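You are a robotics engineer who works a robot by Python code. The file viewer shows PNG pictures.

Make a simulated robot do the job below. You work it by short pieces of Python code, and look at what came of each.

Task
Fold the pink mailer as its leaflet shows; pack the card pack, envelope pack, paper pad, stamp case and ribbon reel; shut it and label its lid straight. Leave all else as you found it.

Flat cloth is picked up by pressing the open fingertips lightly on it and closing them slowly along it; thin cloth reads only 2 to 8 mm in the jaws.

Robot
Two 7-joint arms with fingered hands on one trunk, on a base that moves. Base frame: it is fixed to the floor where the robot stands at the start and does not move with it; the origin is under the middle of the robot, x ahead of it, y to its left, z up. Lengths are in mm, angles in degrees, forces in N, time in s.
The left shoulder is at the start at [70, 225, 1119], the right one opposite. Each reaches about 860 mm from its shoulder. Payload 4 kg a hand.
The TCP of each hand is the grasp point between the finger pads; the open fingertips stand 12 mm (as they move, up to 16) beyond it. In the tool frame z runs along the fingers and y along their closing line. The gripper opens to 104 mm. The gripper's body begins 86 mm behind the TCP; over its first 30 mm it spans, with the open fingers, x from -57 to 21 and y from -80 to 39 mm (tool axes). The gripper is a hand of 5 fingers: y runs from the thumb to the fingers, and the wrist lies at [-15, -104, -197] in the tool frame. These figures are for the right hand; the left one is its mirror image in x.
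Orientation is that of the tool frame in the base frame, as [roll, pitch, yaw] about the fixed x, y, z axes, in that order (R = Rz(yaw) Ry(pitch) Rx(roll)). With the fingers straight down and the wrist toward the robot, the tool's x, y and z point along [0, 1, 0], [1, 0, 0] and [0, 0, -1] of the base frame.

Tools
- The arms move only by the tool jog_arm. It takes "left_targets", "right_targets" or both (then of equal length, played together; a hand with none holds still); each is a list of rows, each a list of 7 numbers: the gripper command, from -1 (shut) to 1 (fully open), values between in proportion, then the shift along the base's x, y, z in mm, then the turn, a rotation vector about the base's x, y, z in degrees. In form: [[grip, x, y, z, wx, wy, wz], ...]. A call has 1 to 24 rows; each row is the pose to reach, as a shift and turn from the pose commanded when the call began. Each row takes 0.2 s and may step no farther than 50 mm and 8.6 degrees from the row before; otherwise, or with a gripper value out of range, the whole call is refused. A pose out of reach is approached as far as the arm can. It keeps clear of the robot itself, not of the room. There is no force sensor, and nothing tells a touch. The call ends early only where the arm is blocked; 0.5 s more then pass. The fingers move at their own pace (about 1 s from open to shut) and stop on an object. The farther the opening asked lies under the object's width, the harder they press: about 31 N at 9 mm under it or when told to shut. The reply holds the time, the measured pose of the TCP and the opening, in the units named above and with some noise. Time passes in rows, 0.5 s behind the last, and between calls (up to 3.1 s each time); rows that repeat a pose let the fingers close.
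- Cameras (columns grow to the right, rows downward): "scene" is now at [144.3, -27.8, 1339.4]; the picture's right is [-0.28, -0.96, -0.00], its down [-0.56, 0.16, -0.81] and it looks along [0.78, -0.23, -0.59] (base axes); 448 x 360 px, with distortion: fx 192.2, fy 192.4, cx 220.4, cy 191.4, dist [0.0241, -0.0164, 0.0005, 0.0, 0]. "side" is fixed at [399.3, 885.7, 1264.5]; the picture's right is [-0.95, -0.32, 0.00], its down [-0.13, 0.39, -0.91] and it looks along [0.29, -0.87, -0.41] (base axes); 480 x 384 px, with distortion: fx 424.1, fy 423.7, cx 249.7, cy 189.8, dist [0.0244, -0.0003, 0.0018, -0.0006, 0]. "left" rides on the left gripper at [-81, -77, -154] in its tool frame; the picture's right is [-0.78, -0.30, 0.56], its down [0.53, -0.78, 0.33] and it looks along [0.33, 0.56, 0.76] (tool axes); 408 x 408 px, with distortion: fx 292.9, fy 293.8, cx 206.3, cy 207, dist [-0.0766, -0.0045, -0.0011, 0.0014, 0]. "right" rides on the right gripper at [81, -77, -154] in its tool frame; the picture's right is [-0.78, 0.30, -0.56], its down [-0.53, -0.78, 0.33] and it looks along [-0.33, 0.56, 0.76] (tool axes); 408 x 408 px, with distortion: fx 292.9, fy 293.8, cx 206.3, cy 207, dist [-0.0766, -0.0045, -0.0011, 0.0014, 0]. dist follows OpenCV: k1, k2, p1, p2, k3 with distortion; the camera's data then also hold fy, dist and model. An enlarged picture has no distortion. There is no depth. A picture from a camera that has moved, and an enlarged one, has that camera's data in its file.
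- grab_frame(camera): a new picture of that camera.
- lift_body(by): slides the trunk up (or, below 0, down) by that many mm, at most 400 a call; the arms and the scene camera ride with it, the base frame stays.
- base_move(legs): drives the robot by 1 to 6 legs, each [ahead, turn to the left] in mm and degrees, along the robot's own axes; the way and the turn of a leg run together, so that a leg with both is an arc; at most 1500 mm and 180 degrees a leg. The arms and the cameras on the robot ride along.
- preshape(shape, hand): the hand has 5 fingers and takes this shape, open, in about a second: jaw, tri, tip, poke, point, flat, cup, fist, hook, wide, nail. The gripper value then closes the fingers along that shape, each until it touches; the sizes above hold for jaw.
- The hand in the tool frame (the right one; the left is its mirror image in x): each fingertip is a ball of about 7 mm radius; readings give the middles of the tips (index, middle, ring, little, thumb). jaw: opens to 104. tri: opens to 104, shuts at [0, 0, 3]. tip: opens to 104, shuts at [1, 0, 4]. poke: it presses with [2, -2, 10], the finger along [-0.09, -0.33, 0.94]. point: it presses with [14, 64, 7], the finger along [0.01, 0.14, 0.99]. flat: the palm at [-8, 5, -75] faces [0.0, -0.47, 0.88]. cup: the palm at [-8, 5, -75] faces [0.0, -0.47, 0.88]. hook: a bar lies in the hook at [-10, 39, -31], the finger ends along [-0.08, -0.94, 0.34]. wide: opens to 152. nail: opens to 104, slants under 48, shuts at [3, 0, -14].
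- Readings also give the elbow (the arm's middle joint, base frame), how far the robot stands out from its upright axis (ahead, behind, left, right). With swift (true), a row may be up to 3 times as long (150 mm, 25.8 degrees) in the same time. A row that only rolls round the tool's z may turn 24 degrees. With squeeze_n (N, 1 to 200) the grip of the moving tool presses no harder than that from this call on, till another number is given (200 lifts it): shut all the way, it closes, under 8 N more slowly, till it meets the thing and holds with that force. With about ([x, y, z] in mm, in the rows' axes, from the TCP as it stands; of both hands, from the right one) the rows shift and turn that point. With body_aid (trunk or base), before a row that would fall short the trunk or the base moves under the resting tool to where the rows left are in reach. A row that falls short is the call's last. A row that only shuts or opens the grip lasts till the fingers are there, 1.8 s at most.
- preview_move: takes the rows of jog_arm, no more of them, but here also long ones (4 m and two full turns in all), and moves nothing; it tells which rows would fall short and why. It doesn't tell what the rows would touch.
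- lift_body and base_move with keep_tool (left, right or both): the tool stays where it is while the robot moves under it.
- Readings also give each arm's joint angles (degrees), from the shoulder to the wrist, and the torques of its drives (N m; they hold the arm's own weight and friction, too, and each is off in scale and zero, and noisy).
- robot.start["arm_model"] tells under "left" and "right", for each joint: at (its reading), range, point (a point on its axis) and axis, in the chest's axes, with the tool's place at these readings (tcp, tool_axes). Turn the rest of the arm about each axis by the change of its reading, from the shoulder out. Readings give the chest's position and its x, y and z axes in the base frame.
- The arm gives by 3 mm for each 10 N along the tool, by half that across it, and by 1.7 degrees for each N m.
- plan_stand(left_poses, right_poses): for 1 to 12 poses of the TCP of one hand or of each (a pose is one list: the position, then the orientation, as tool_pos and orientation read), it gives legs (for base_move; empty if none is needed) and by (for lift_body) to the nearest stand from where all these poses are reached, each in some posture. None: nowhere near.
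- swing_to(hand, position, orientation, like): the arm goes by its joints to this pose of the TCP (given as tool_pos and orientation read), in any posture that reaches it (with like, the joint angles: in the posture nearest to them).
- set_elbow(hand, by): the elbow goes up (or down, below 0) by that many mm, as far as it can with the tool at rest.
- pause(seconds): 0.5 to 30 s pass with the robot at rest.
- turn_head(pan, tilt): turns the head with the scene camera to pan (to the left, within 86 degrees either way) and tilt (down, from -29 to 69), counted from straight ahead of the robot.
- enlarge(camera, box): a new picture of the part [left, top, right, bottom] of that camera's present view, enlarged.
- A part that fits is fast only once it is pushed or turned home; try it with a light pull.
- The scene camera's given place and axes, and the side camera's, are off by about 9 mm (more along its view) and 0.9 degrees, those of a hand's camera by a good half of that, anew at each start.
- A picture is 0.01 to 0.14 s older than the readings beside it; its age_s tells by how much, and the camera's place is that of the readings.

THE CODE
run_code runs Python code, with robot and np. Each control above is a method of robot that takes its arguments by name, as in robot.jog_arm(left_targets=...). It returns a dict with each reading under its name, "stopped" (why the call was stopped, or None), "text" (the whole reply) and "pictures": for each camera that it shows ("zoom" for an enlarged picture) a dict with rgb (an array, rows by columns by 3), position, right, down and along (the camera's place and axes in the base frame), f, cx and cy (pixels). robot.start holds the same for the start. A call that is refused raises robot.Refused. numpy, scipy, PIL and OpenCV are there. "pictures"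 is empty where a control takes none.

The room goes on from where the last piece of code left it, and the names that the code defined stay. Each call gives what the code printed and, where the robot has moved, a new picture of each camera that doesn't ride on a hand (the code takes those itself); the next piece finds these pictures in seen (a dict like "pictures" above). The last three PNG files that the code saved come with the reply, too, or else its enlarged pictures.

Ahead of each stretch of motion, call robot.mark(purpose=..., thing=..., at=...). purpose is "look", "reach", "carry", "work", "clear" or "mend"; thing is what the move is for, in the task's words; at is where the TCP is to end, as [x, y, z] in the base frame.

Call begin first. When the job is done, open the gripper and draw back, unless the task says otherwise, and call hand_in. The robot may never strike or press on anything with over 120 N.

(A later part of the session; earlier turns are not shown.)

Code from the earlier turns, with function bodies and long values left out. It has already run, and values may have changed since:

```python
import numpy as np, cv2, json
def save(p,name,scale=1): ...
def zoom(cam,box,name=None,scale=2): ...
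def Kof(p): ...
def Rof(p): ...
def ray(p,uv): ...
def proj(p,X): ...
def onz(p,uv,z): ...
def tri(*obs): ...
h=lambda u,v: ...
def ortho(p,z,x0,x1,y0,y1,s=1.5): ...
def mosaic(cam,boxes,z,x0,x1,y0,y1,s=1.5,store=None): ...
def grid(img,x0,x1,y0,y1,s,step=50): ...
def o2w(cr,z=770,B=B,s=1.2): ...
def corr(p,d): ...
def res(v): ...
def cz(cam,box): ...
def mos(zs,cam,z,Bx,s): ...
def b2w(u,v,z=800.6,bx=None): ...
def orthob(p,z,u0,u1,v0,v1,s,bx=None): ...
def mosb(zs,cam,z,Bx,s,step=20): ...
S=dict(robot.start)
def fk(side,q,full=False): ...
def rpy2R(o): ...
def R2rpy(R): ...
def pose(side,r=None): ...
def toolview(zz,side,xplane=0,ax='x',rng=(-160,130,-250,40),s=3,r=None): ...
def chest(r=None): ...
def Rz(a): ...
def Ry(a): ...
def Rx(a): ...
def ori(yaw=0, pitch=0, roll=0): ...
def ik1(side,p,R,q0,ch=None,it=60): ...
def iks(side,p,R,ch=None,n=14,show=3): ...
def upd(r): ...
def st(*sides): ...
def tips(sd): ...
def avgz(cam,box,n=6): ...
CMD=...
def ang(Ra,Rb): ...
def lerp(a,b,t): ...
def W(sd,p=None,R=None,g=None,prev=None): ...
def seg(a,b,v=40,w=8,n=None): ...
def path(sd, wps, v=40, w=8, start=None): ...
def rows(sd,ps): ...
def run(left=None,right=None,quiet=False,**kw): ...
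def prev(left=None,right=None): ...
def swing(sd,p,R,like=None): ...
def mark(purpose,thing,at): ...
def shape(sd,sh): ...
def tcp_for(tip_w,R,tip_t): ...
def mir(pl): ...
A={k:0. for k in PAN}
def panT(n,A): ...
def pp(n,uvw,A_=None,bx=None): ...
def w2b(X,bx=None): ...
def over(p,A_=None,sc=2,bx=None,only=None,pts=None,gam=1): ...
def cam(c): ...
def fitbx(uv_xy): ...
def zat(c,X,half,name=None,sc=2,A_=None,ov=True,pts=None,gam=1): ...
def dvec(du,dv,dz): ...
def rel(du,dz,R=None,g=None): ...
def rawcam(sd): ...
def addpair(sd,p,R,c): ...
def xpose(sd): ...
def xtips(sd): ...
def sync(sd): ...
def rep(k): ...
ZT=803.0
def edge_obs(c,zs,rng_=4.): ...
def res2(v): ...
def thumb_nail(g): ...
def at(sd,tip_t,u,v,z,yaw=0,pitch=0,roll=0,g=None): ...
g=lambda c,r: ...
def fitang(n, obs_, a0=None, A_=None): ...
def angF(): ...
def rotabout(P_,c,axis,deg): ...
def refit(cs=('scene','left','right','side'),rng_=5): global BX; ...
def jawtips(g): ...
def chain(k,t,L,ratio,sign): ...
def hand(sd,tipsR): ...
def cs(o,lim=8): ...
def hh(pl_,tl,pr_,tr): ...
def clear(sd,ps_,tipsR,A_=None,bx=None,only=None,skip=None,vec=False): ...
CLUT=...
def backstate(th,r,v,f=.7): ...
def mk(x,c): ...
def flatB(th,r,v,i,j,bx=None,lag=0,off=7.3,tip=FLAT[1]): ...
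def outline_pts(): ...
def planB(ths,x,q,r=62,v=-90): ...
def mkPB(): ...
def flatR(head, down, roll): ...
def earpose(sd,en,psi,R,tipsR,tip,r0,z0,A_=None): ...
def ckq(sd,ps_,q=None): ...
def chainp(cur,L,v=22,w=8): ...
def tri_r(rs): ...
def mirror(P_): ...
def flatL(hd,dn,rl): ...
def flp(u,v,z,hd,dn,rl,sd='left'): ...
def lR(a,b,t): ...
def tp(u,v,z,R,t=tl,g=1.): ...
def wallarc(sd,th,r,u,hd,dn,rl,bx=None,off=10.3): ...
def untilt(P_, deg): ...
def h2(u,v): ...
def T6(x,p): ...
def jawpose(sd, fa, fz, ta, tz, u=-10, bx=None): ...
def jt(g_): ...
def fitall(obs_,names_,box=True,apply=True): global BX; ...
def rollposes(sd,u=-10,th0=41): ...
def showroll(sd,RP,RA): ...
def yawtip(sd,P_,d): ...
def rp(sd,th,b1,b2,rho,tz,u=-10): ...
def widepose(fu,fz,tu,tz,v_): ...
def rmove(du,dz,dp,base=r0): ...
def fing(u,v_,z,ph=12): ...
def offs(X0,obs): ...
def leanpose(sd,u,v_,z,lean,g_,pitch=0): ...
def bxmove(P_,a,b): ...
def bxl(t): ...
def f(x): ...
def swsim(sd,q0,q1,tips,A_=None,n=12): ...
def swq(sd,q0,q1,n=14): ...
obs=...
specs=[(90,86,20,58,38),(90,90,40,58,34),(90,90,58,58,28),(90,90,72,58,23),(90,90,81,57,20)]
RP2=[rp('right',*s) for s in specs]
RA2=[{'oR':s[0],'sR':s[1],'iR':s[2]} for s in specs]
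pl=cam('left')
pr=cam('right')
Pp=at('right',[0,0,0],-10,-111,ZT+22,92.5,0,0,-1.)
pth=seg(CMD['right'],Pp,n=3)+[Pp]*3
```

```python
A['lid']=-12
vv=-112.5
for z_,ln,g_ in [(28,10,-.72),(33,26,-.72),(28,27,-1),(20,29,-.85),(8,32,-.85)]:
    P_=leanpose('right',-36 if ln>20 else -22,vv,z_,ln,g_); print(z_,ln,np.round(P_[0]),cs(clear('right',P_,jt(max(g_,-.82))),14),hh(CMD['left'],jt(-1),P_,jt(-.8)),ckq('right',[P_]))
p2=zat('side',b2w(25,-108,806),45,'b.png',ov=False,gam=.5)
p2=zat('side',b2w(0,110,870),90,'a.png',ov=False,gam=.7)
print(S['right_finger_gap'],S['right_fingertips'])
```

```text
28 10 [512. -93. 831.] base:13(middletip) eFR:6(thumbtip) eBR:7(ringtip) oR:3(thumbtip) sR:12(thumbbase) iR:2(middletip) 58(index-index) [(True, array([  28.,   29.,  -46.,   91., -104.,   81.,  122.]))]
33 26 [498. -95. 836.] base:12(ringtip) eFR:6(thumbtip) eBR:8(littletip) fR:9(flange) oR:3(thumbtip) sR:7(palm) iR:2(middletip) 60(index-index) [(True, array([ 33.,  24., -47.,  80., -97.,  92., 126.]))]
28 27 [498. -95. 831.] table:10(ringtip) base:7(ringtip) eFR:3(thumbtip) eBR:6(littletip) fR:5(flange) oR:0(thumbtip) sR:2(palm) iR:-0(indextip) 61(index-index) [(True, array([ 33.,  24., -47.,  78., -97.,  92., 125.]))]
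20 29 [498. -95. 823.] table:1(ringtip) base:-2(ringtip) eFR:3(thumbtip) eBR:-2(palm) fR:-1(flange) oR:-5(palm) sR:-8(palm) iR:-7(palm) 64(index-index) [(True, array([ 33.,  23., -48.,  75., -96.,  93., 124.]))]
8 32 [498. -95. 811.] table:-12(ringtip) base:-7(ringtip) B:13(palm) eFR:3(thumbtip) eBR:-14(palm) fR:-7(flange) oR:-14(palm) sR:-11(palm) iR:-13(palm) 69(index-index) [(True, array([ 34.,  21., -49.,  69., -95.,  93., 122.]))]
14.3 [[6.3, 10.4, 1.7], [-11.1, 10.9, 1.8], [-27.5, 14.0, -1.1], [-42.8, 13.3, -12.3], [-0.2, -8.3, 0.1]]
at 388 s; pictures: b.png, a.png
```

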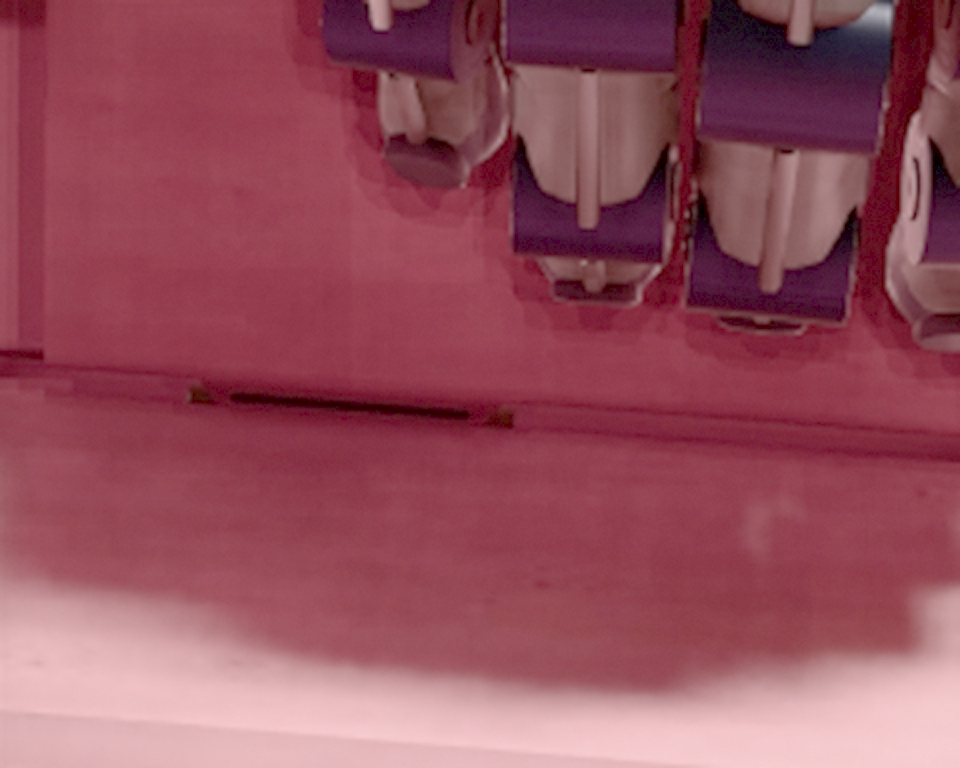

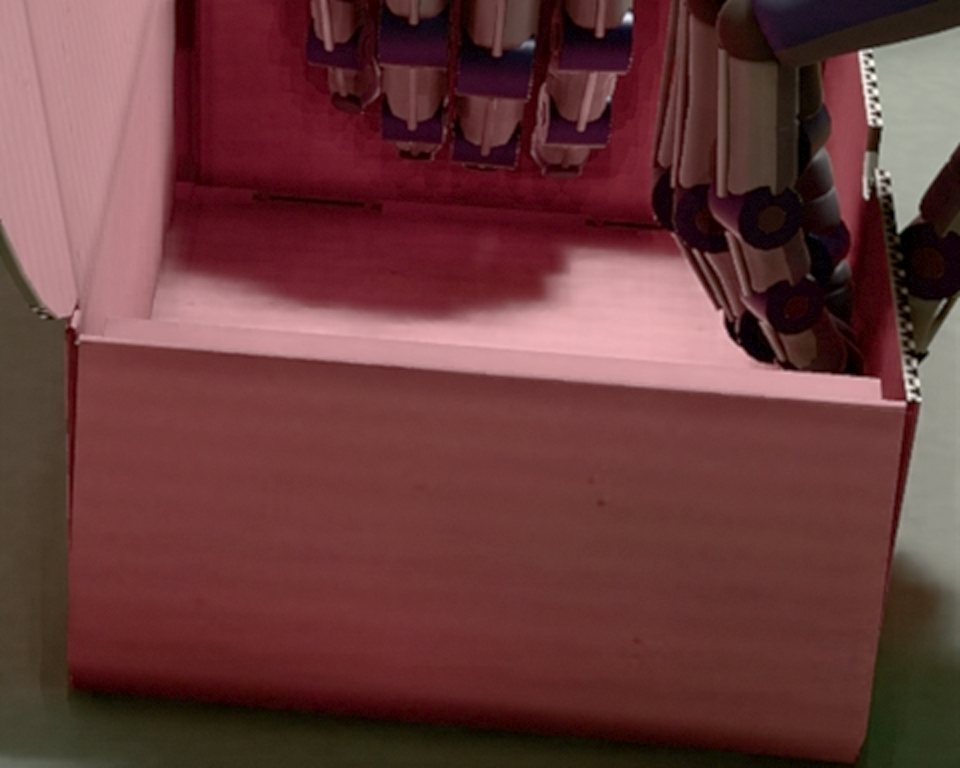

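```python
def lp(u,z,ln,g_): 
    P_=leanpose('right',u,vv,z,ln,g_); return rotabout(P_,P_[0],[0,0,1],2)
L1=[lp(-14,27,3,-.74),lp(-40,39,33,-.74)]
pa=chainp(CMD['right'],L1,20,7)
pb=[lp(-40,38,33,-1)]*2+[lp(-40,z_,33,-1) for z_ in (34,30,26,23,20,18,16)]
for P_ in pa+pb[::3]: print(cs(clear('right',P_,jt(max(P_[2],-.82))),6))
if prev(right=pa+pb):
    mark('work','tabs of the right inner panel',pb[-1][0])
    run(right=pa+pb,squeeze_n=12); rep('left')
    print(np.round(w2b(xtips('right')),1))
    p2=zat('side',b2w(25,-108,806),45,'b.png',ov=False,gam=.5)
    p=zat('side',b2w(0,-105,865),130,'a.png',ov=False,gam=.7)
    z3=zat('right',b2w(-70,-110,865),40,'c.png',ov=False,gam=.7)
```

```text
eFR:5(indextip) oR:2(thumbtip) iR:2(indextip)
eFR:5(indextip) oR:2(thumbtip) iR:2(indextip)
eFR:5(indextip) oR:2(thumbtip) iR:2(indextip)
eFR:5(indextip) oR:3(thumbtip) iR:2(indextip)
eFR:5(indextip) fR:2(flange) oR:3(thumbtip) iR:2(indextip)
eFR:5(indextip) fR:-6(flange) oR:3(thumbtip) sR:5(palm) iR:2(indextip)
eFR:3(indextip) fR:-7(flange) oR:0(thumbtip) sR:4(palm) iR:-1(indextip)
eFR:3(indextip) eBR:4(palm) fR:-8(flange) oR:0(thumbtip) sR:-3(palm) iR:-2(palm)
table:-0(ringtip) base:-3(ringtip) eFR:3(indextip) eBR:-6(palm) fR:-10(flange) oR:-8(palm) sR:-12(palm) iR:-10(palm)
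every row is in reach
right t 391.6 pos [496.38 -94.92 828.5 ] err(box) [2.39 0.38 9.5 ] rot err [ 0.41 -2.1   0.3 ] gap 11.8 q [ 35.  21. -48.  72. -96.  96. 123.]
left t 391.6 pos [439.36  27.78 844.74] err(box) [ 1.14 -0.55  5.  ] rot err [-0.42 -0.8  -0.03] gap 0.3 q [ -4.  15. -53. 124. -24. -86.  50.]
[[ -44.  -103.3   27. ]
 [ -30.1 -102.7   17.3]
 [ -14.2 -103.9   11.1]
 [   5.2 -101.8   13.9]
 [ -41.9 -123.1   25. ]]
at 392 s; pictures: scene, side, b.png, a.png, c.png
```

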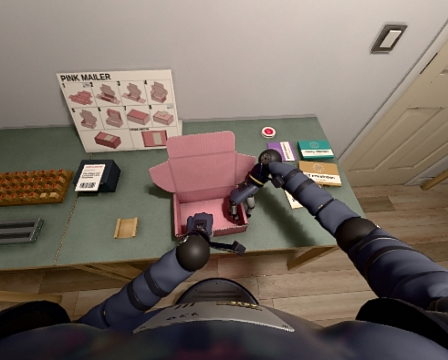

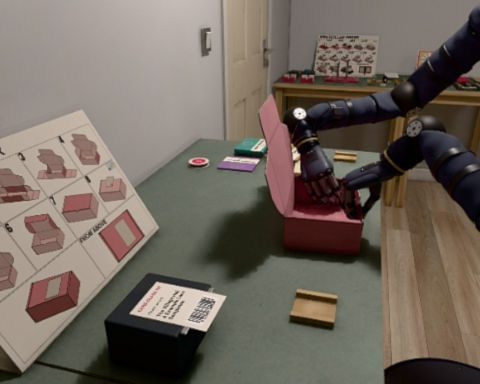

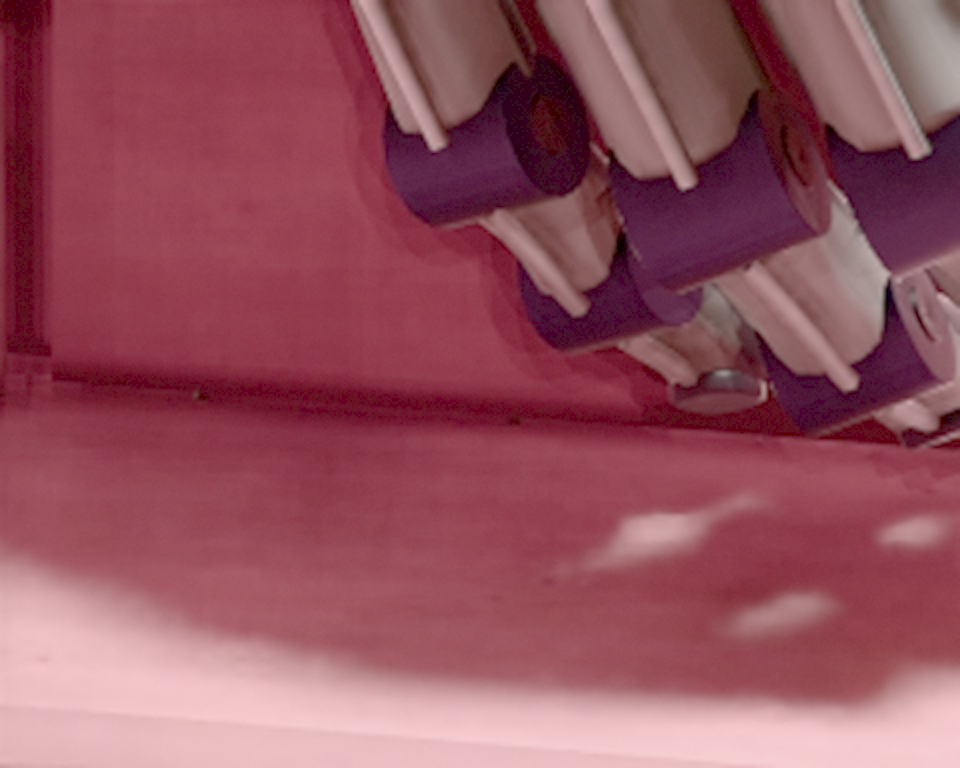

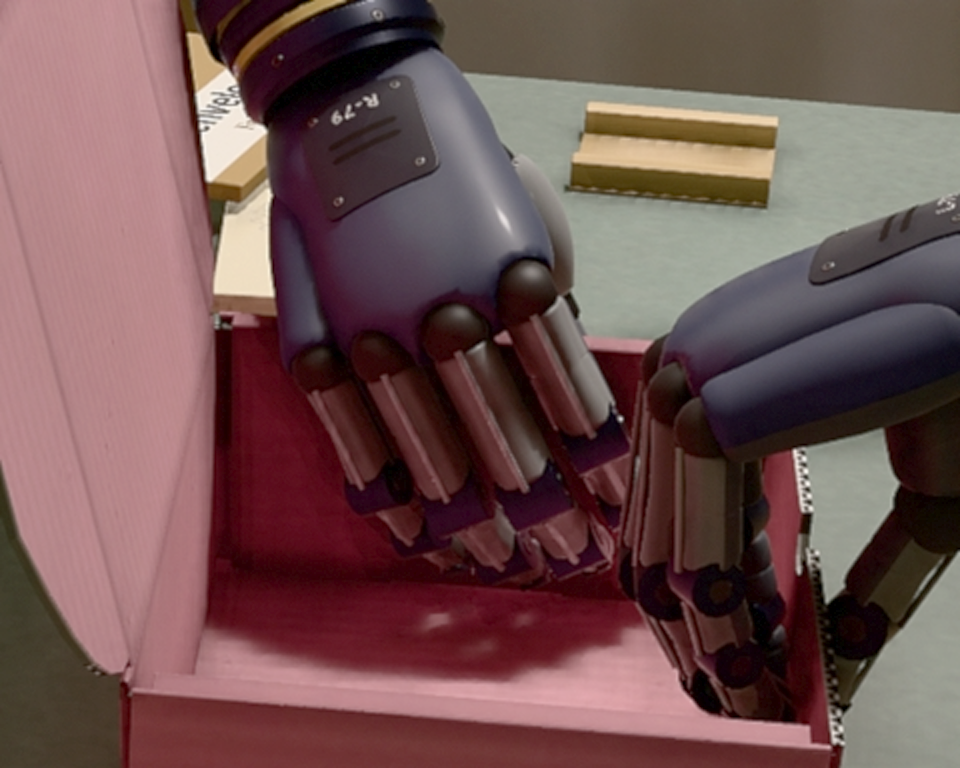

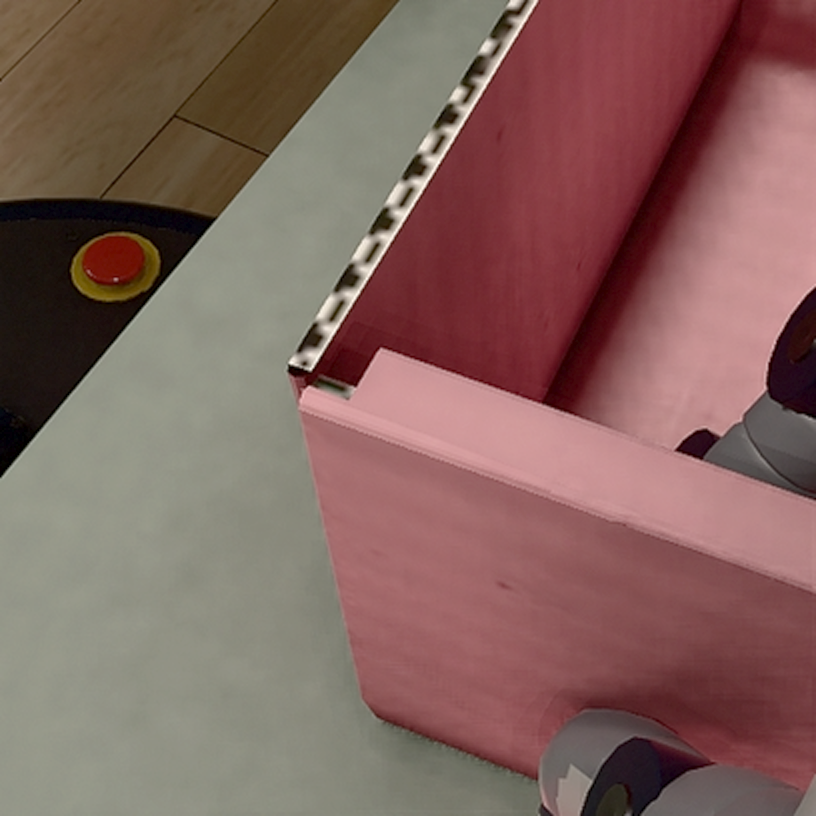

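```python
A['lid']=-17
pa=[lp(-40,z_,33,-1) for z_ in (14,13,13,13,13)]+[lp(-40,13,33,-.8),lp(-40,13,33,-.6)]
L=[lp(-40,30,32,-.5),lp(-38,60,26,-.45),lp(-36,105,14,-.4)]
pb=chainp(pa[-1],L,25,8)
for P_ in pb: print(np.round(P_[0]),cs(clear('right',P_,jt(max(P_[2],-.82))),8))
prev(right=pa+pb)
mark('work','tabs of the right inner panel',pa[-1][0])
run(right=pa)
p2=zat('side',b2w(25,-108,806),45,'b.png',ov=False,gam=.5)
```

```text
[494. -96. 833.] base:6(ringtip) eBR:5(palm) fR:-0(flange) oR:2(palm) sR:-2(palm) iR:-1(palm)
[495. -96. 848.] 
[496. -95. 863.] 
[497. -95. 886.] 
[498. -95. 908.] 
every row is in reach
right t 393.7 pos [498.25 -93.32 826.91] err(box) [ 4.47  1.68 10.91] rot err [ 0.83 -3.22  0.1 ] gap 18.6 q [ 34.  21. -48.  73. -96.  94. 122.]
at 394 s; pictures: scene, side, b.png
```

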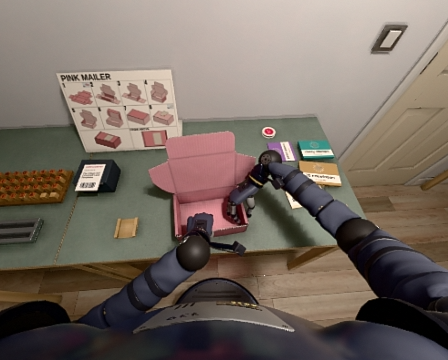

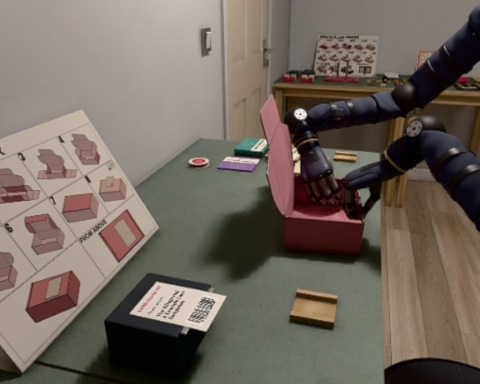

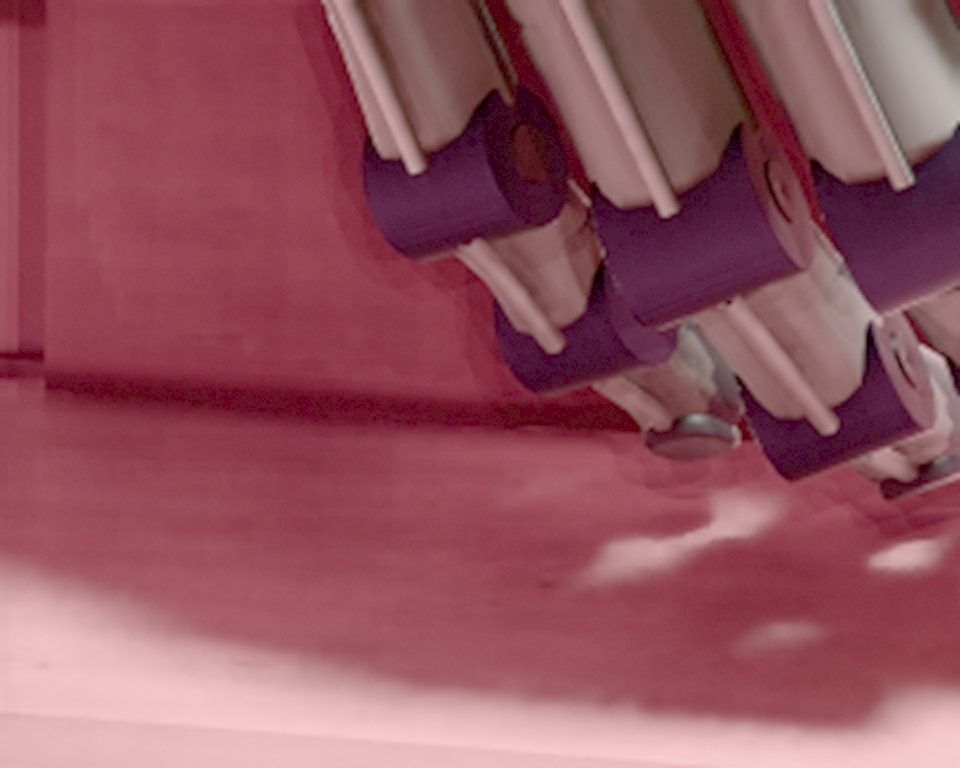

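```python
hov=[np.array([560,-290,930.]),ori(20,0,0),0.3]
pth=pb+chainp(pb[-1],[[np.array([505,-135,935.]),lR(pb[-1][1],hov[1],.2),-.3],hov],40,8.4)
for P_ in pth[4:]: print(np.round(P_[0]),cs(clear('right',P_,jt(max(P_[2],-.82))),25),hh(CMD['left'],jt(-1),P_,jt(-.4)))
if prev(right=pth):
    mark('clear','right side wall of the mailer',hov[0])
    run(right=pth,squeeze_n=200); rep('left')
    p=zat('scene',b2w(0,0,850),200,'a.png')
    p2=zat('side',b2w(0,-105,850),100,'b.png',ov=False,gam=.6)
    pl=cam('left'); pr=cam('right')
    save(np.hstack([over(pl,only=[],gam=.7),over(pr,only=[])]),'c.png')
```

```text
[498. -95. 908.] oR:24(thumbtip) sR:21(middletip) iR:21(middletip) 61(index-middle)
[ 502. -115.  922.]  86(index-middle)
[ 505. -135.  935.]  111(index-index)
[ 512. -154.  934.]  131(index-index)
[ 519. -174.  934.]  152(index-index)
[ 526. -193.  933.]  170(camera-camera)
[ 532. -212.  932.]  172(camera-camera)
[ 539. -232.  932.]  174(camera-camera)
[ 546. -251.  931.]  177(camera-camera)
[ 553. -271.  931.]  181(camera-camera)
[ 560. -290.  930.]  186(camera-camera)
every row is in reach
right t 397.3 pos [ 558.63 -289.41  931.56] err(box) [-1.26  0.8   1.56] rot err [ 0.22  0.05 -0.12] gap 67.5 q [  -1.   29.    5.  122. -142.   83.  173.]
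left t 397.3 pos [439.63  25.61 844.44] err(box) [ 1.08 -2.73  4.7 ] rot err [-0.52 -0.55  0.02] gap 0.3 q [ -4.  15. -53. 124. -24. -86.  50.]
at 397 s; pictures: scene, side, a.png, b.png, c.png
```

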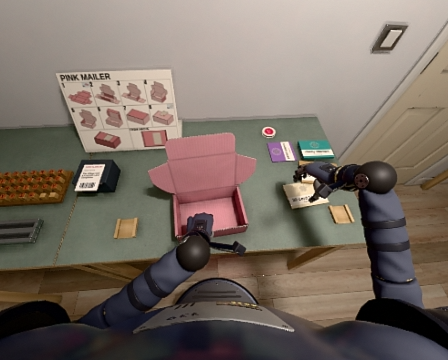

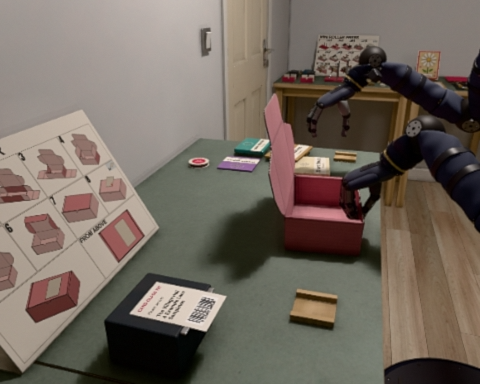

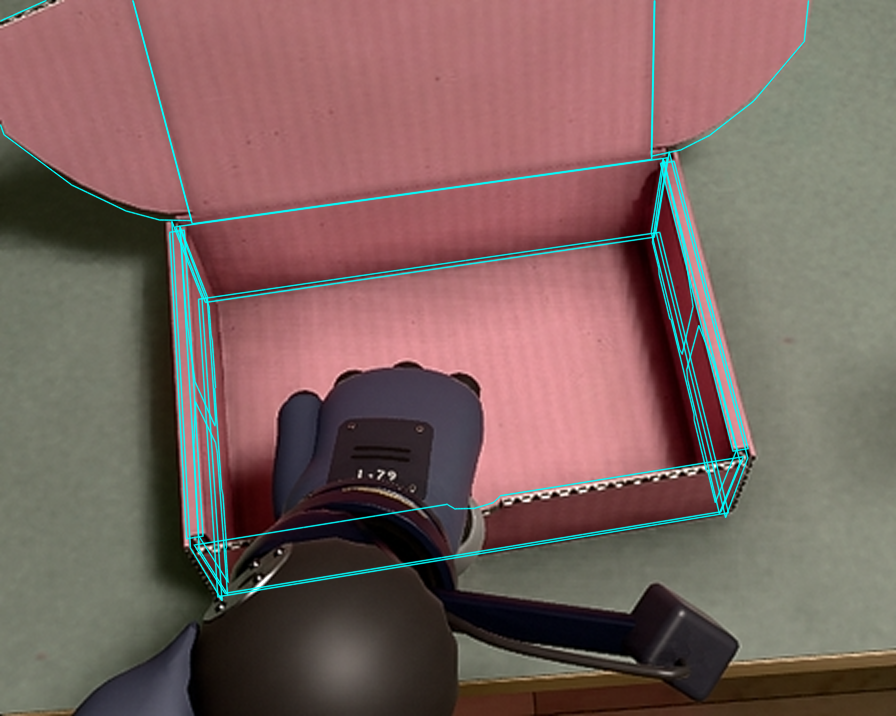

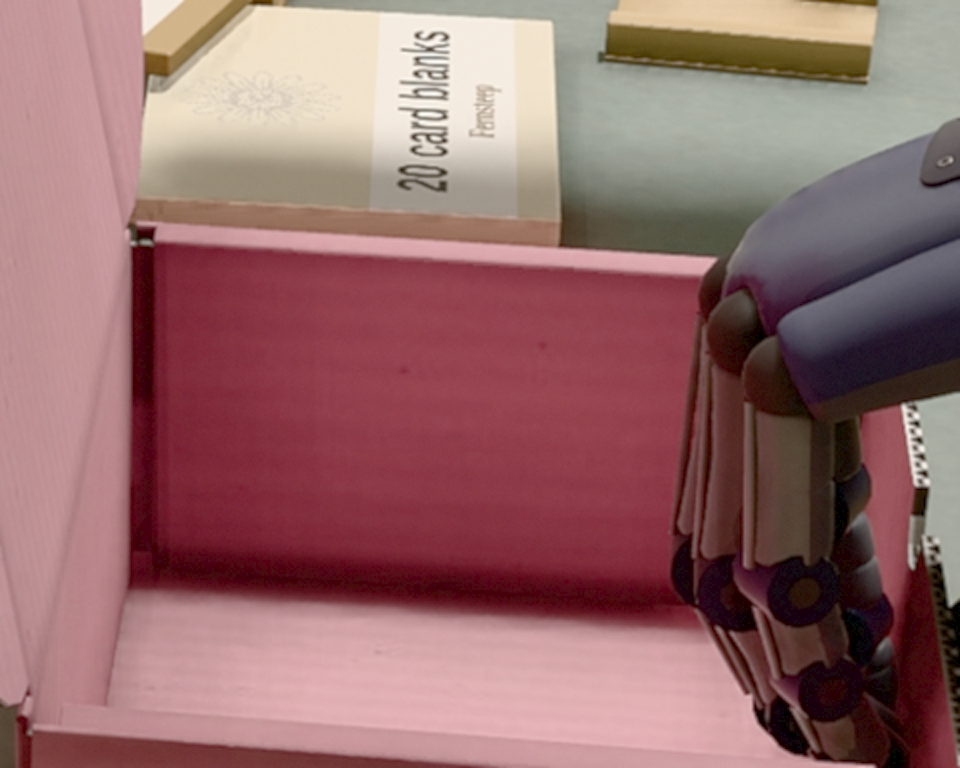

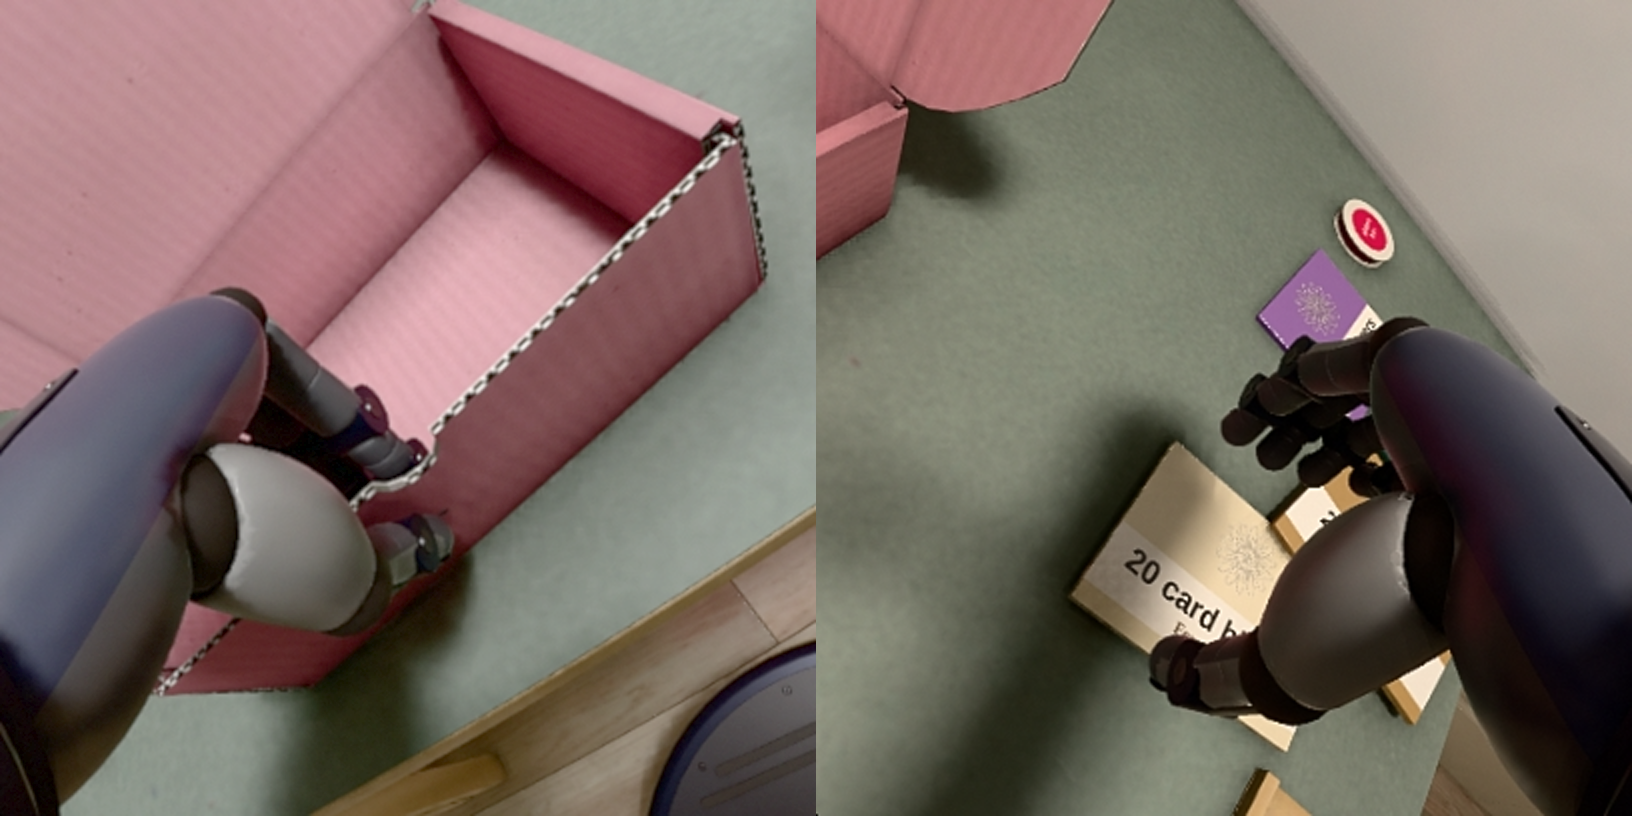

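```python
zs=zat('scene',[640,-370,810],140,'a.png',ov=False)
zd=zat('side',[700,-380,810],190,'b.png',ov=False)
zr=zat('right',[625,-345,810],110,'c.png',ov=False,gam=.8)
```

```text
at 397 s; pictures: a.png, b.png, c.png
```

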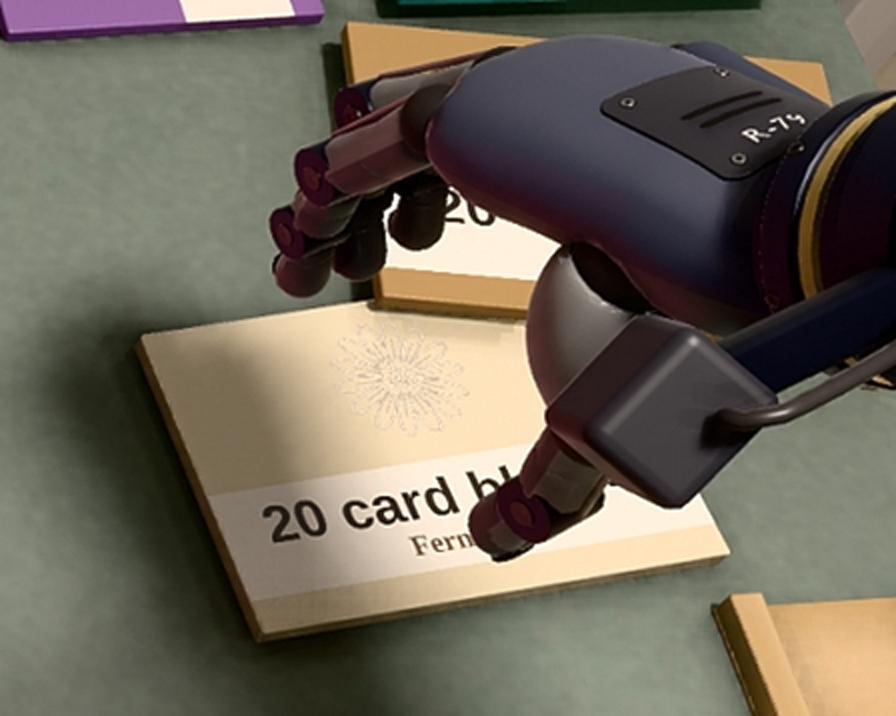

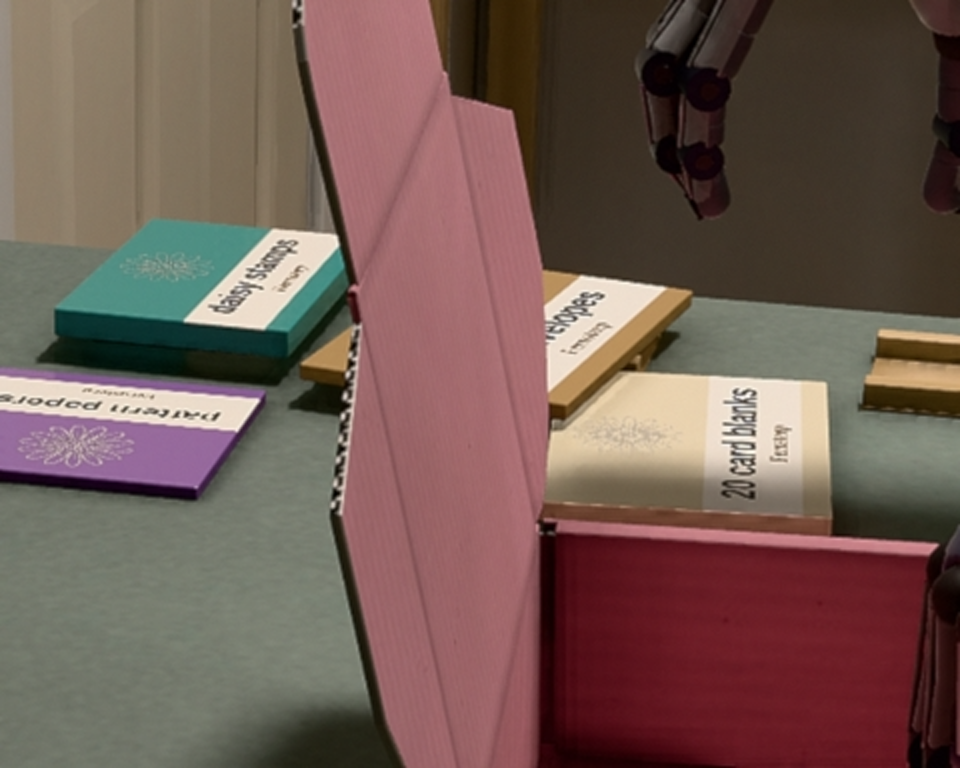

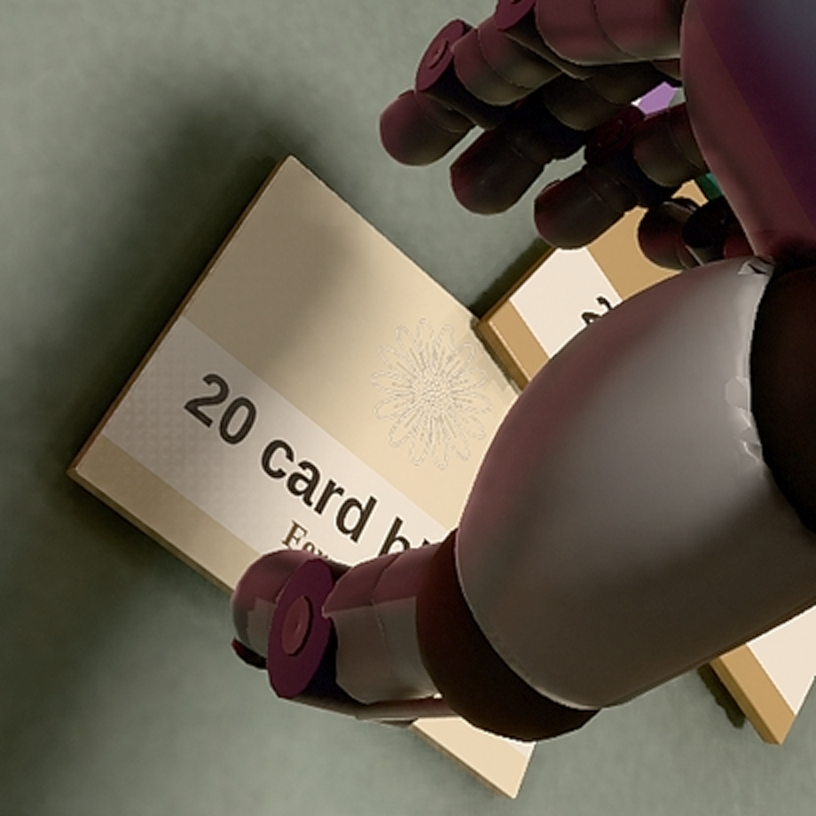

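```python
zs2=zat('scene',[860,-370,810],170,'a.png',ov=False)
zd2=zat('side',[865,-340,810],150,'b.png',ov=False)
zr2=zat('right',[880,-285,810],110,'c.png',ov=False,gam=.8)
```

```text
at 397 s; pictures: a.png, b.png, c.png
```

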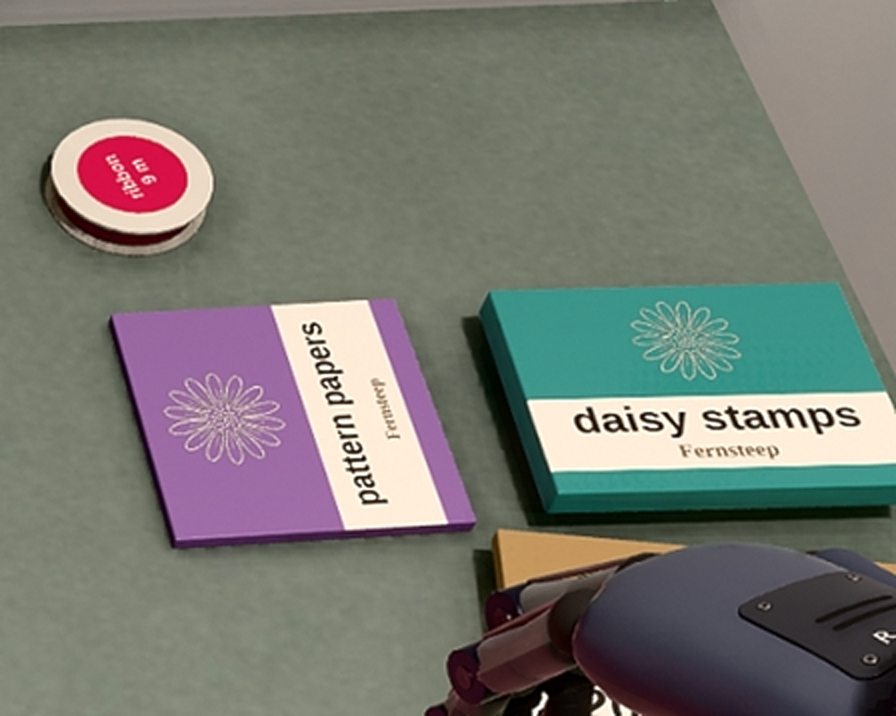

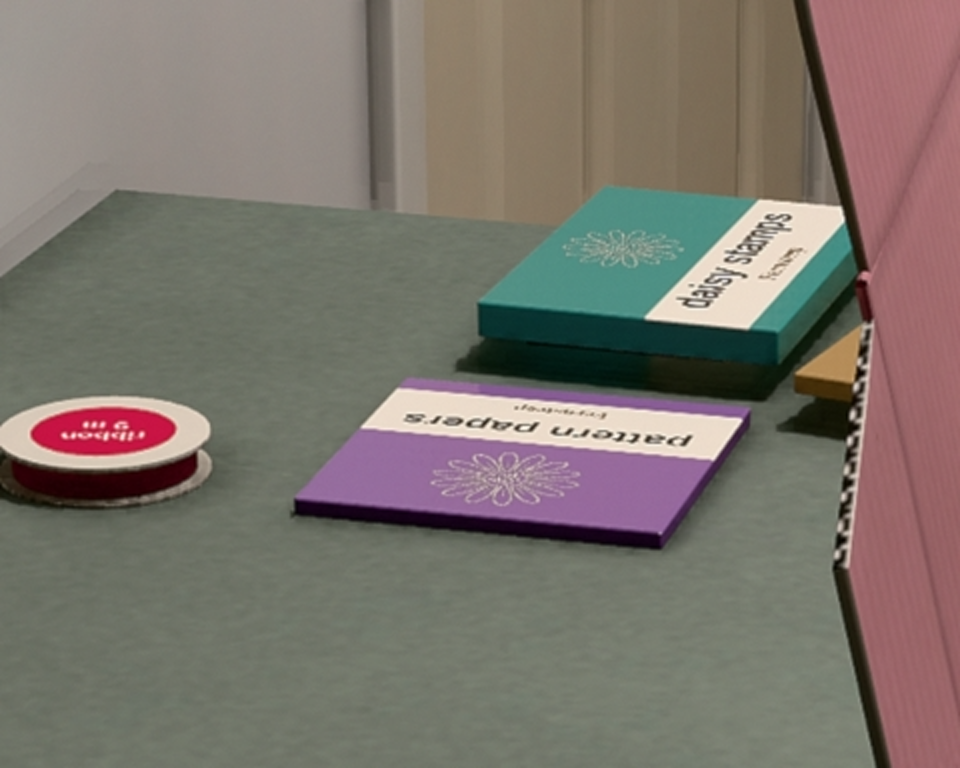

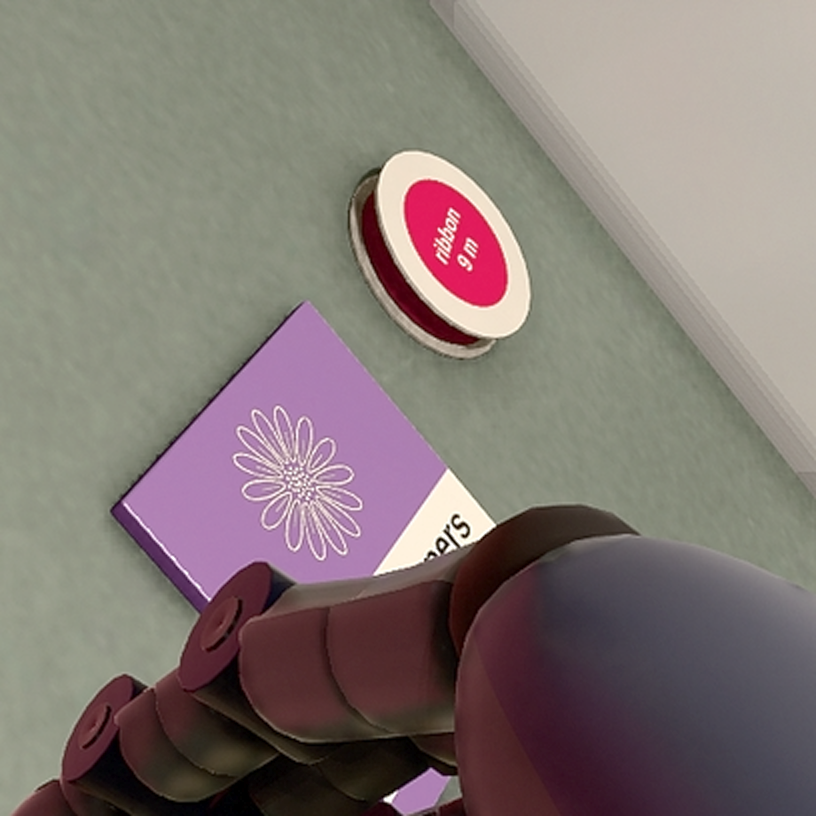

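```python
def T3(name,*o):
    X,r=tri(*[(p_,h2(*u)) for p_,u in o]); print(name,np.round(X,1),r); return X
def Z3(name,z,*o):
    out=[onz(p_,h2(*u),z) for p_,u in o]; print(name,[np.round(x[:2],1) for x in out]); return np.mean(out,0)
print('card')
T3('NL',(zs,(257,635)),(zd,(830,519)),(zr,(76,472)))
T3('FL',(zs,(141,336)),(zr,(292,156)))
T3('NR',(zs,(730,552)),(zd,(827,381)),(zr,(515,798)))
for n,o in dict(NL=[(zs,(257,635)),(zd,(830,519)),(zr,(76,472))],FL=[(zs,(141,336)),(zr,(292,156))],NR=[(zs,(730,552)),(zd,(827,381)),(zr,(515,798))]).items(): Z3(n,810,*o)
print('env')
T3('NL',(zs,(381,297)),(zd,(566,405)),(zr,(486,318)))
T3('FL',(zs,(348,22)),(zd,(301,366)),(zd2,(795,376)))
T3('NR',(zd,(692,291)),(zr,(781,744)))
Z3('FR',824,(zs,(823,63)))
print('pad')
T3('NL',(zs2,(174,541)),(zd2,(662,535)),(zr2,(122,506)))
T3('FL',(zs2,(112,315)),(zd2,(295,501)),(zr2,(308,301)))
T3('FR',(zs2,(395,299)),(zd2,(405,378)))
T3('NR',(zs2,(476,523)),(zd2,(750,409)))
Z3('NL',807,(zs2,(174,541)),(zd2,(662,535)),(zr2,(122,506)))
Z3('FL',807,(zs2,(112,315)),(zd2,(295,501)),(zr2,(308,301)))
Z3('FR',807,(zs2,(395,299)),(zd2,(405,378)))
Z3('NR',807,(zs2,(476,523)),(zd2,(750,409)))
print('stamp')
T3('NL',(zs2,(557,496)),(zd2,(778,332)))
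T3('FL',(zs2,(490,292)),(zd2,(479,303)))
T3('FR',(zs2,(838,283)),(zd2,(605,186)))
print('reel')
T3('c',(zs2,(132,176)),(zd2,(104,431)),(zr2,(454,244)))
def mmpx(p_,X): return ((np.array(X)-p_['position'])@Rof(p_)[2])/p_['f']/2
for nm,X,px in (('pad',[780,-250,803],14),('stamp',[800,-385,820],31),('env',[770,-360,820],14)):
    print(nm,px*mmpx(zd2,X)/np.cos(np.radians(20)))
print('card',21*mmpx(zd,[560,-268,805])/np.cos(np.radians(21)),'reel D',212*mmpx(zd2,[955,-260,815]),163*mmpx(zs2,[955,-260,815]))
```

```text
card
NL [ 547.2 -289.7  807.4] [0.6, 1.0, 1.3]
FL [ 651.1 -273.1  807.3] [1.2, 1.2]
NR [ 571.8 -435.7  809.1] [1.8, 0.7, 2.2]
NL [array([ 546.2, -288. ]), array([ 547.4, -284. ]), array([ 545.1, -289.7])]
FL [array([ 650.8, -272.5]), array([ 647.9, -272.6])]
NR [array([ 572.4, -437.2]), array([ 572.3, -434. ]), array([ 569.8, -432.8])]
env
NL [ 658.5 -346.6  818.9] [1.1, 1.1, 2.0]
FL [ 771.1 -362.8  817.7] [0.3, 0.2, 0.1]
NR [ 638.8 -499.8  819.5] [1.9, 1.9]
FR [array([ 748.1, -515.1])]
pad
NL [ 776.8 -250.7  804.5] [1.0, 0.6, 1.6]
FL [ 888.7 -242.9  804.8] [0.8, 0.1, 0.8]
FR [ 897.9 -355.4  805.1] [0.2, 0.2]
NR [ 785.4 -362.4  805.3] [0.0, 0.0]
NL [array([ 776.1, -249.7]), array([ 775.5, -246.1]), array([ 771.7, -250.6])]
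FL [array([ 887.5, -242.8]), array([ 886.4, -237.8]), array([ 884.1, -242.4])]
FR [array([ 895.7, -354.3]), array([ 896.2, -350.6])]
NR [array([ 783.9, -361.4]), array([ 784. , -357.7])]
stamp
NL [ 783.1 -384.6  823.4] [0.4, 0.4]
FL [ 883.  -382.7  823.3] [0.0, 0.0]
FR [ 887.  -517.3  823.6] [0.0, 0.0]
reel
c [ 956.9 -258.6  812.7] [0.7, 0.9, 1.5]
pad 4.314138903166545
stamp 10.412182361817559
env 4.600308723979493
card 8.066034296037703 reel D 64.02098770348377 64.74844380509033
at 397 s; pictures: none, as the robot has not moved
```

```python
def iksb(side,p,R,ch=None,n=40,sign=None):
    o=iks(side,p,R,ch,n=n,show=0)
    if sign: o=[a for a in o if a[1][5]*sign>0]
    return o
PS={'card':([605,-312,808],9.3),'env':([705,-431,816],-8),'placeC':([509,63,812],9),'placeE':([516,25,825],9),'mid':([520,-150,920],9)}
cp,cR=chest()
for dz in (0,80,160):
  print('dz',dz)
  for k,(p_,h_) in PS.items():
    for sg in (1,-1):
        o=iksb('right',p_,ori(h_,0,0),(cp+[0,0,dz],cR),30,sg)
        print('  ',k,sg,[('%.0f'%a[0],np.round(a[1]).astype(int).tolist(),int(a[2][2])) for a in o[:1]])
```

```text
dz 0
   card 1 [('16', [18, 56, -46, 100, -148, 42, -144], 1098)]
   card -1 [('44', [58, 63, -101, 100, 23, -32, 69], 1187)]
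   env 1 [('16', [28, 47, -35, 72, -140, 45, -156], 1080)]
   env -1 [('70', [38, 53, -56, 72, 44, -38, 34], 1119)]
   placeC 1 [('5', [6, 0, -52, 101, 159, 77, -137], 952)]
   placeC -1 [('32', [25, 10, -73, 101, -7, -83, 66], 984)]
   placeE 1 [('5', [70, 12, -120, 107, -159, 76, -69], 1158)]
   placeE -1 [('33', [18, 13, -64, 107, -8, -82, 57], 973)]
   mid 1 [('5', [68, 53, -104, 132, -159, 71, -94], 1195)]
   mid -1 [('12', [43, 53, -75, 132, 19, -77, 70], 1124)]
dz 80
   card 1 [('4', [5, 38, -26, 86, -150, 40, -168], 1095)]
   card -1 [('58', [7, 40, -29, 86, 29, -38, 16], 1103)]
   env 1 [('13', [30, 41, -43, 56, -138, 32, -159], 1143)]
   env -1 [('54', [41, 46, -69, 56, 46, -25, 36], 1181)]
   placeC 1 [('12', [-6, -11, -37, 87, 149, 56, -147], 1037)]
   placeC -1 [('30', [18, 7, -70, 87, -14, -69, 66], 1047)]
   placeE 1 [('5', [2, 3, -47, 94, 159, 64, -137], 1029)]
   placeE -1 [('40', [33, 17, -87, 94, -3, -71, 80], 1088)]
   mid 1 []
   mid -1 [('22', [45, 50, -90, 122, 9, -66, 80], 1199)]
dz 160
   card 1 [('7', [56, 40, -126, 67, 157, 20, -50], 1280)]
   card -1 [('65', [26, 43, -69, 67, 17, -18, 52], 1213)]
   env 1 [('22', [52, 28, -124, 24, 2, 4, 123], 1245)]
   env -1 [('22', [46, 30, -94, 24, 106, -7, -7], 1232)]
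   placeC 1 [('10', [9, -1, -58, 68, 154, 51, -118], 1115)]
   placeC -1 [('28', [23, 5, -82, 68, -14, -57, 81], 1136)]
   placeE 1 [('12', [-1, -3, -40, 76, 152, 47, -137], 1110)]
   placeE -1 [('34', [19, 11, -75, 76, -15, -57, 74], 1132)]
   mid 1 []
   mid -1 [('35', [22, 44, -72, 109, 0, -58, 69], 1209)]
at 397 s; pictures: none, as the robot has not moved
```

```python
CLUT[0]=(545,678,-437,-272,808.5); CLUT[1]=(637,772,-517,-346,819.5); CLUT[2]=(775,899,-364,-242,805.5); CLUT[3]=(782,888,-520,-382,824); CLUT[4]=(924,990,-292,-226,813.5)
q0=np.array(S['right_joint angles']); cp,cR=chest()
for hv,hd in (([600,-312,930],9.3),([600,-312,900],9.3),([590,-305,950],15),([620,-330,960],25)):
    o=iksb('right',hv,ori(hd,0,0),None,80,-1); o=[a for a in o if a[0]>10]
    best=sorted([(swq('right',q0,a[1])[1:],a[1],a[2]) for a in o],key=lambda a:a[0][0])
    print(hv)
    for b,q,el in best[:2]+best[len(best)//2:len(best)//2+1]+best[-1:]: print('   ',np.round(b),np.round(q),np.round(el))
```

```text
[600, -312, 930]
    [677. 930. 176.] [ 18.  63. -33. 116.  43. -58.  33.] [ 241. -516. 1134.]
    [677. 930. 176.] [ 18.  62. -32. 116.  43. -59.  32.] [ 240. -514. 1130.]
    [707. 930. 171.] [ 43.  72. -65. 116.  43. -49.  45.] [ 264. -534. 1197.]
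    [969. 930. 261.] [ 18. -13.  33. 116.   5. -97. -42.] [ 295. -165.  977.]
[600, -312, 900]
    [663. 900. 172.] [ 16.  61. -33. 113.  40. -55.  32.] [ 237. -508. 1118.]
    [663. 900. 172.] [ 15.  60. -33. 113.  39. -56.  32.] [ 236. -508. 1117.]
    [698. 900. 188.] [  4.  44. -11. 113.  36. -67.  15.] [ 214. -451. 1040.]
    [938. 900. 251.] [ 14. -11.  31. 113.   8. -91. -40.] [ 273. -175.  967.]
[590, -305, 950]
    [680. 932. 176.] [ 21.  67. -35. 118.  49. -56.  29.] [ 240. -526. 1157.]
    [680. 932. 176.] [ 22.  67. -36. 118.  49. -56.  29.] [ 240. -527. 1158.]
    [735. 932. 173.] [ 59.  75. -80. 118.  49. -45.  42.] [ 264. -541. 1229.]
    [987. 932. 269.] [  19.  -12.   32.  118.    7. -103.  -45.] [ 301. -171.  978.]
[620, -330, 960]
    [698. 932. 183.] [ 24.  65. -31. 108.  64. -56.   5.] [ 251. -521. 1150.]
    [699. 932. 184.] [ 23.  64. -29. 108.  64. -57.   4.] [ 250. -519. 1145.]
    [723. 932. 196.] [ 15.  53. -12. 108.  58. -68.  -3.] [ 245. -486. 1087.]
    [953. 932. 264.] [  22.    3.   27.  108.   22. -104.  -43.] [ 315. -253.  980.]
at 397 s; pictures: none, as the robot has not moved
```

```python
pL,RL=xpose('left')
a=[pL+[0,0,0.5],CMD['left'][1],-1]
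b=[pL+[0,0,1],CMD['left'][1],-.7]
c=[pL+[0,0,12],CMD['left'][1],-.5]
d=[pL+[-3,3,70],CMD['left'][1],-.45]
e=[np.array([500,300,985.]),ori(-15,15,0),0.]
pth=[a,b,c]+chainp(c,[d],30)+chainp(d,[e],45)
for P_ in pth: print(np.round(P_[0]),cs(clear('left',P_,jt(P_[2])),12),hh(P_,jt(P_[2]),CMD['right'],jt(.3)))
if prev(left=pth):
    mark('clear','front wall of the mailer',e[0])
    run(left=pth)
    q0=np.array(S['right_joint angles']); cp,cR=chest()
    HV=[np.array([596,-310,905.]),ori(9.3,0,0),.3]
    q1,ok=ik1('right',HV[0],HV[1],[20,62,-38,114,41,-54,34]); print(ok,np.round(q1))
    swsim('right',q0,q1,jt(.3),n=12)
    p=zat('scene',b2w(0,0,850),200,'a.png')
```

```text
[440.  26. 845.] F:-3(indextip) 181(camera-camera)
[440.  26. 845.] F:5(indextip) 181(camera-camera)
[440.  26. 856.] F:10(indextip) 177(camera-camera)
[438.  27. 885.] F:11(indextip) 171(camera-camera)
[437.  29. 914.]  169(camera-camera)
[446.  67. 925.]  206(camera-camera)
[455. 106. 935.]  245(camera-camera)
[464. 145. 945.]  285(camera-camera)
[473. 184. 955.]  326(camera-camera)
[482. 222. 965.]  368(camera-camera)
[491. 261. 975.]  410(camera-camera)
[500. 300. 985.]  453(camera-camera)
left hand would fall short: row 8, 9, 10, 11, 12 (row 8: joint 4 at its end (1 is at the shoulder); short by 32.0 mm and 2.0 degrees; another posture of the arm reaches the last pose; with body_aid the robot looks for a place from which the rows are in reach)
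at 397 s; pictures: scene, side
```

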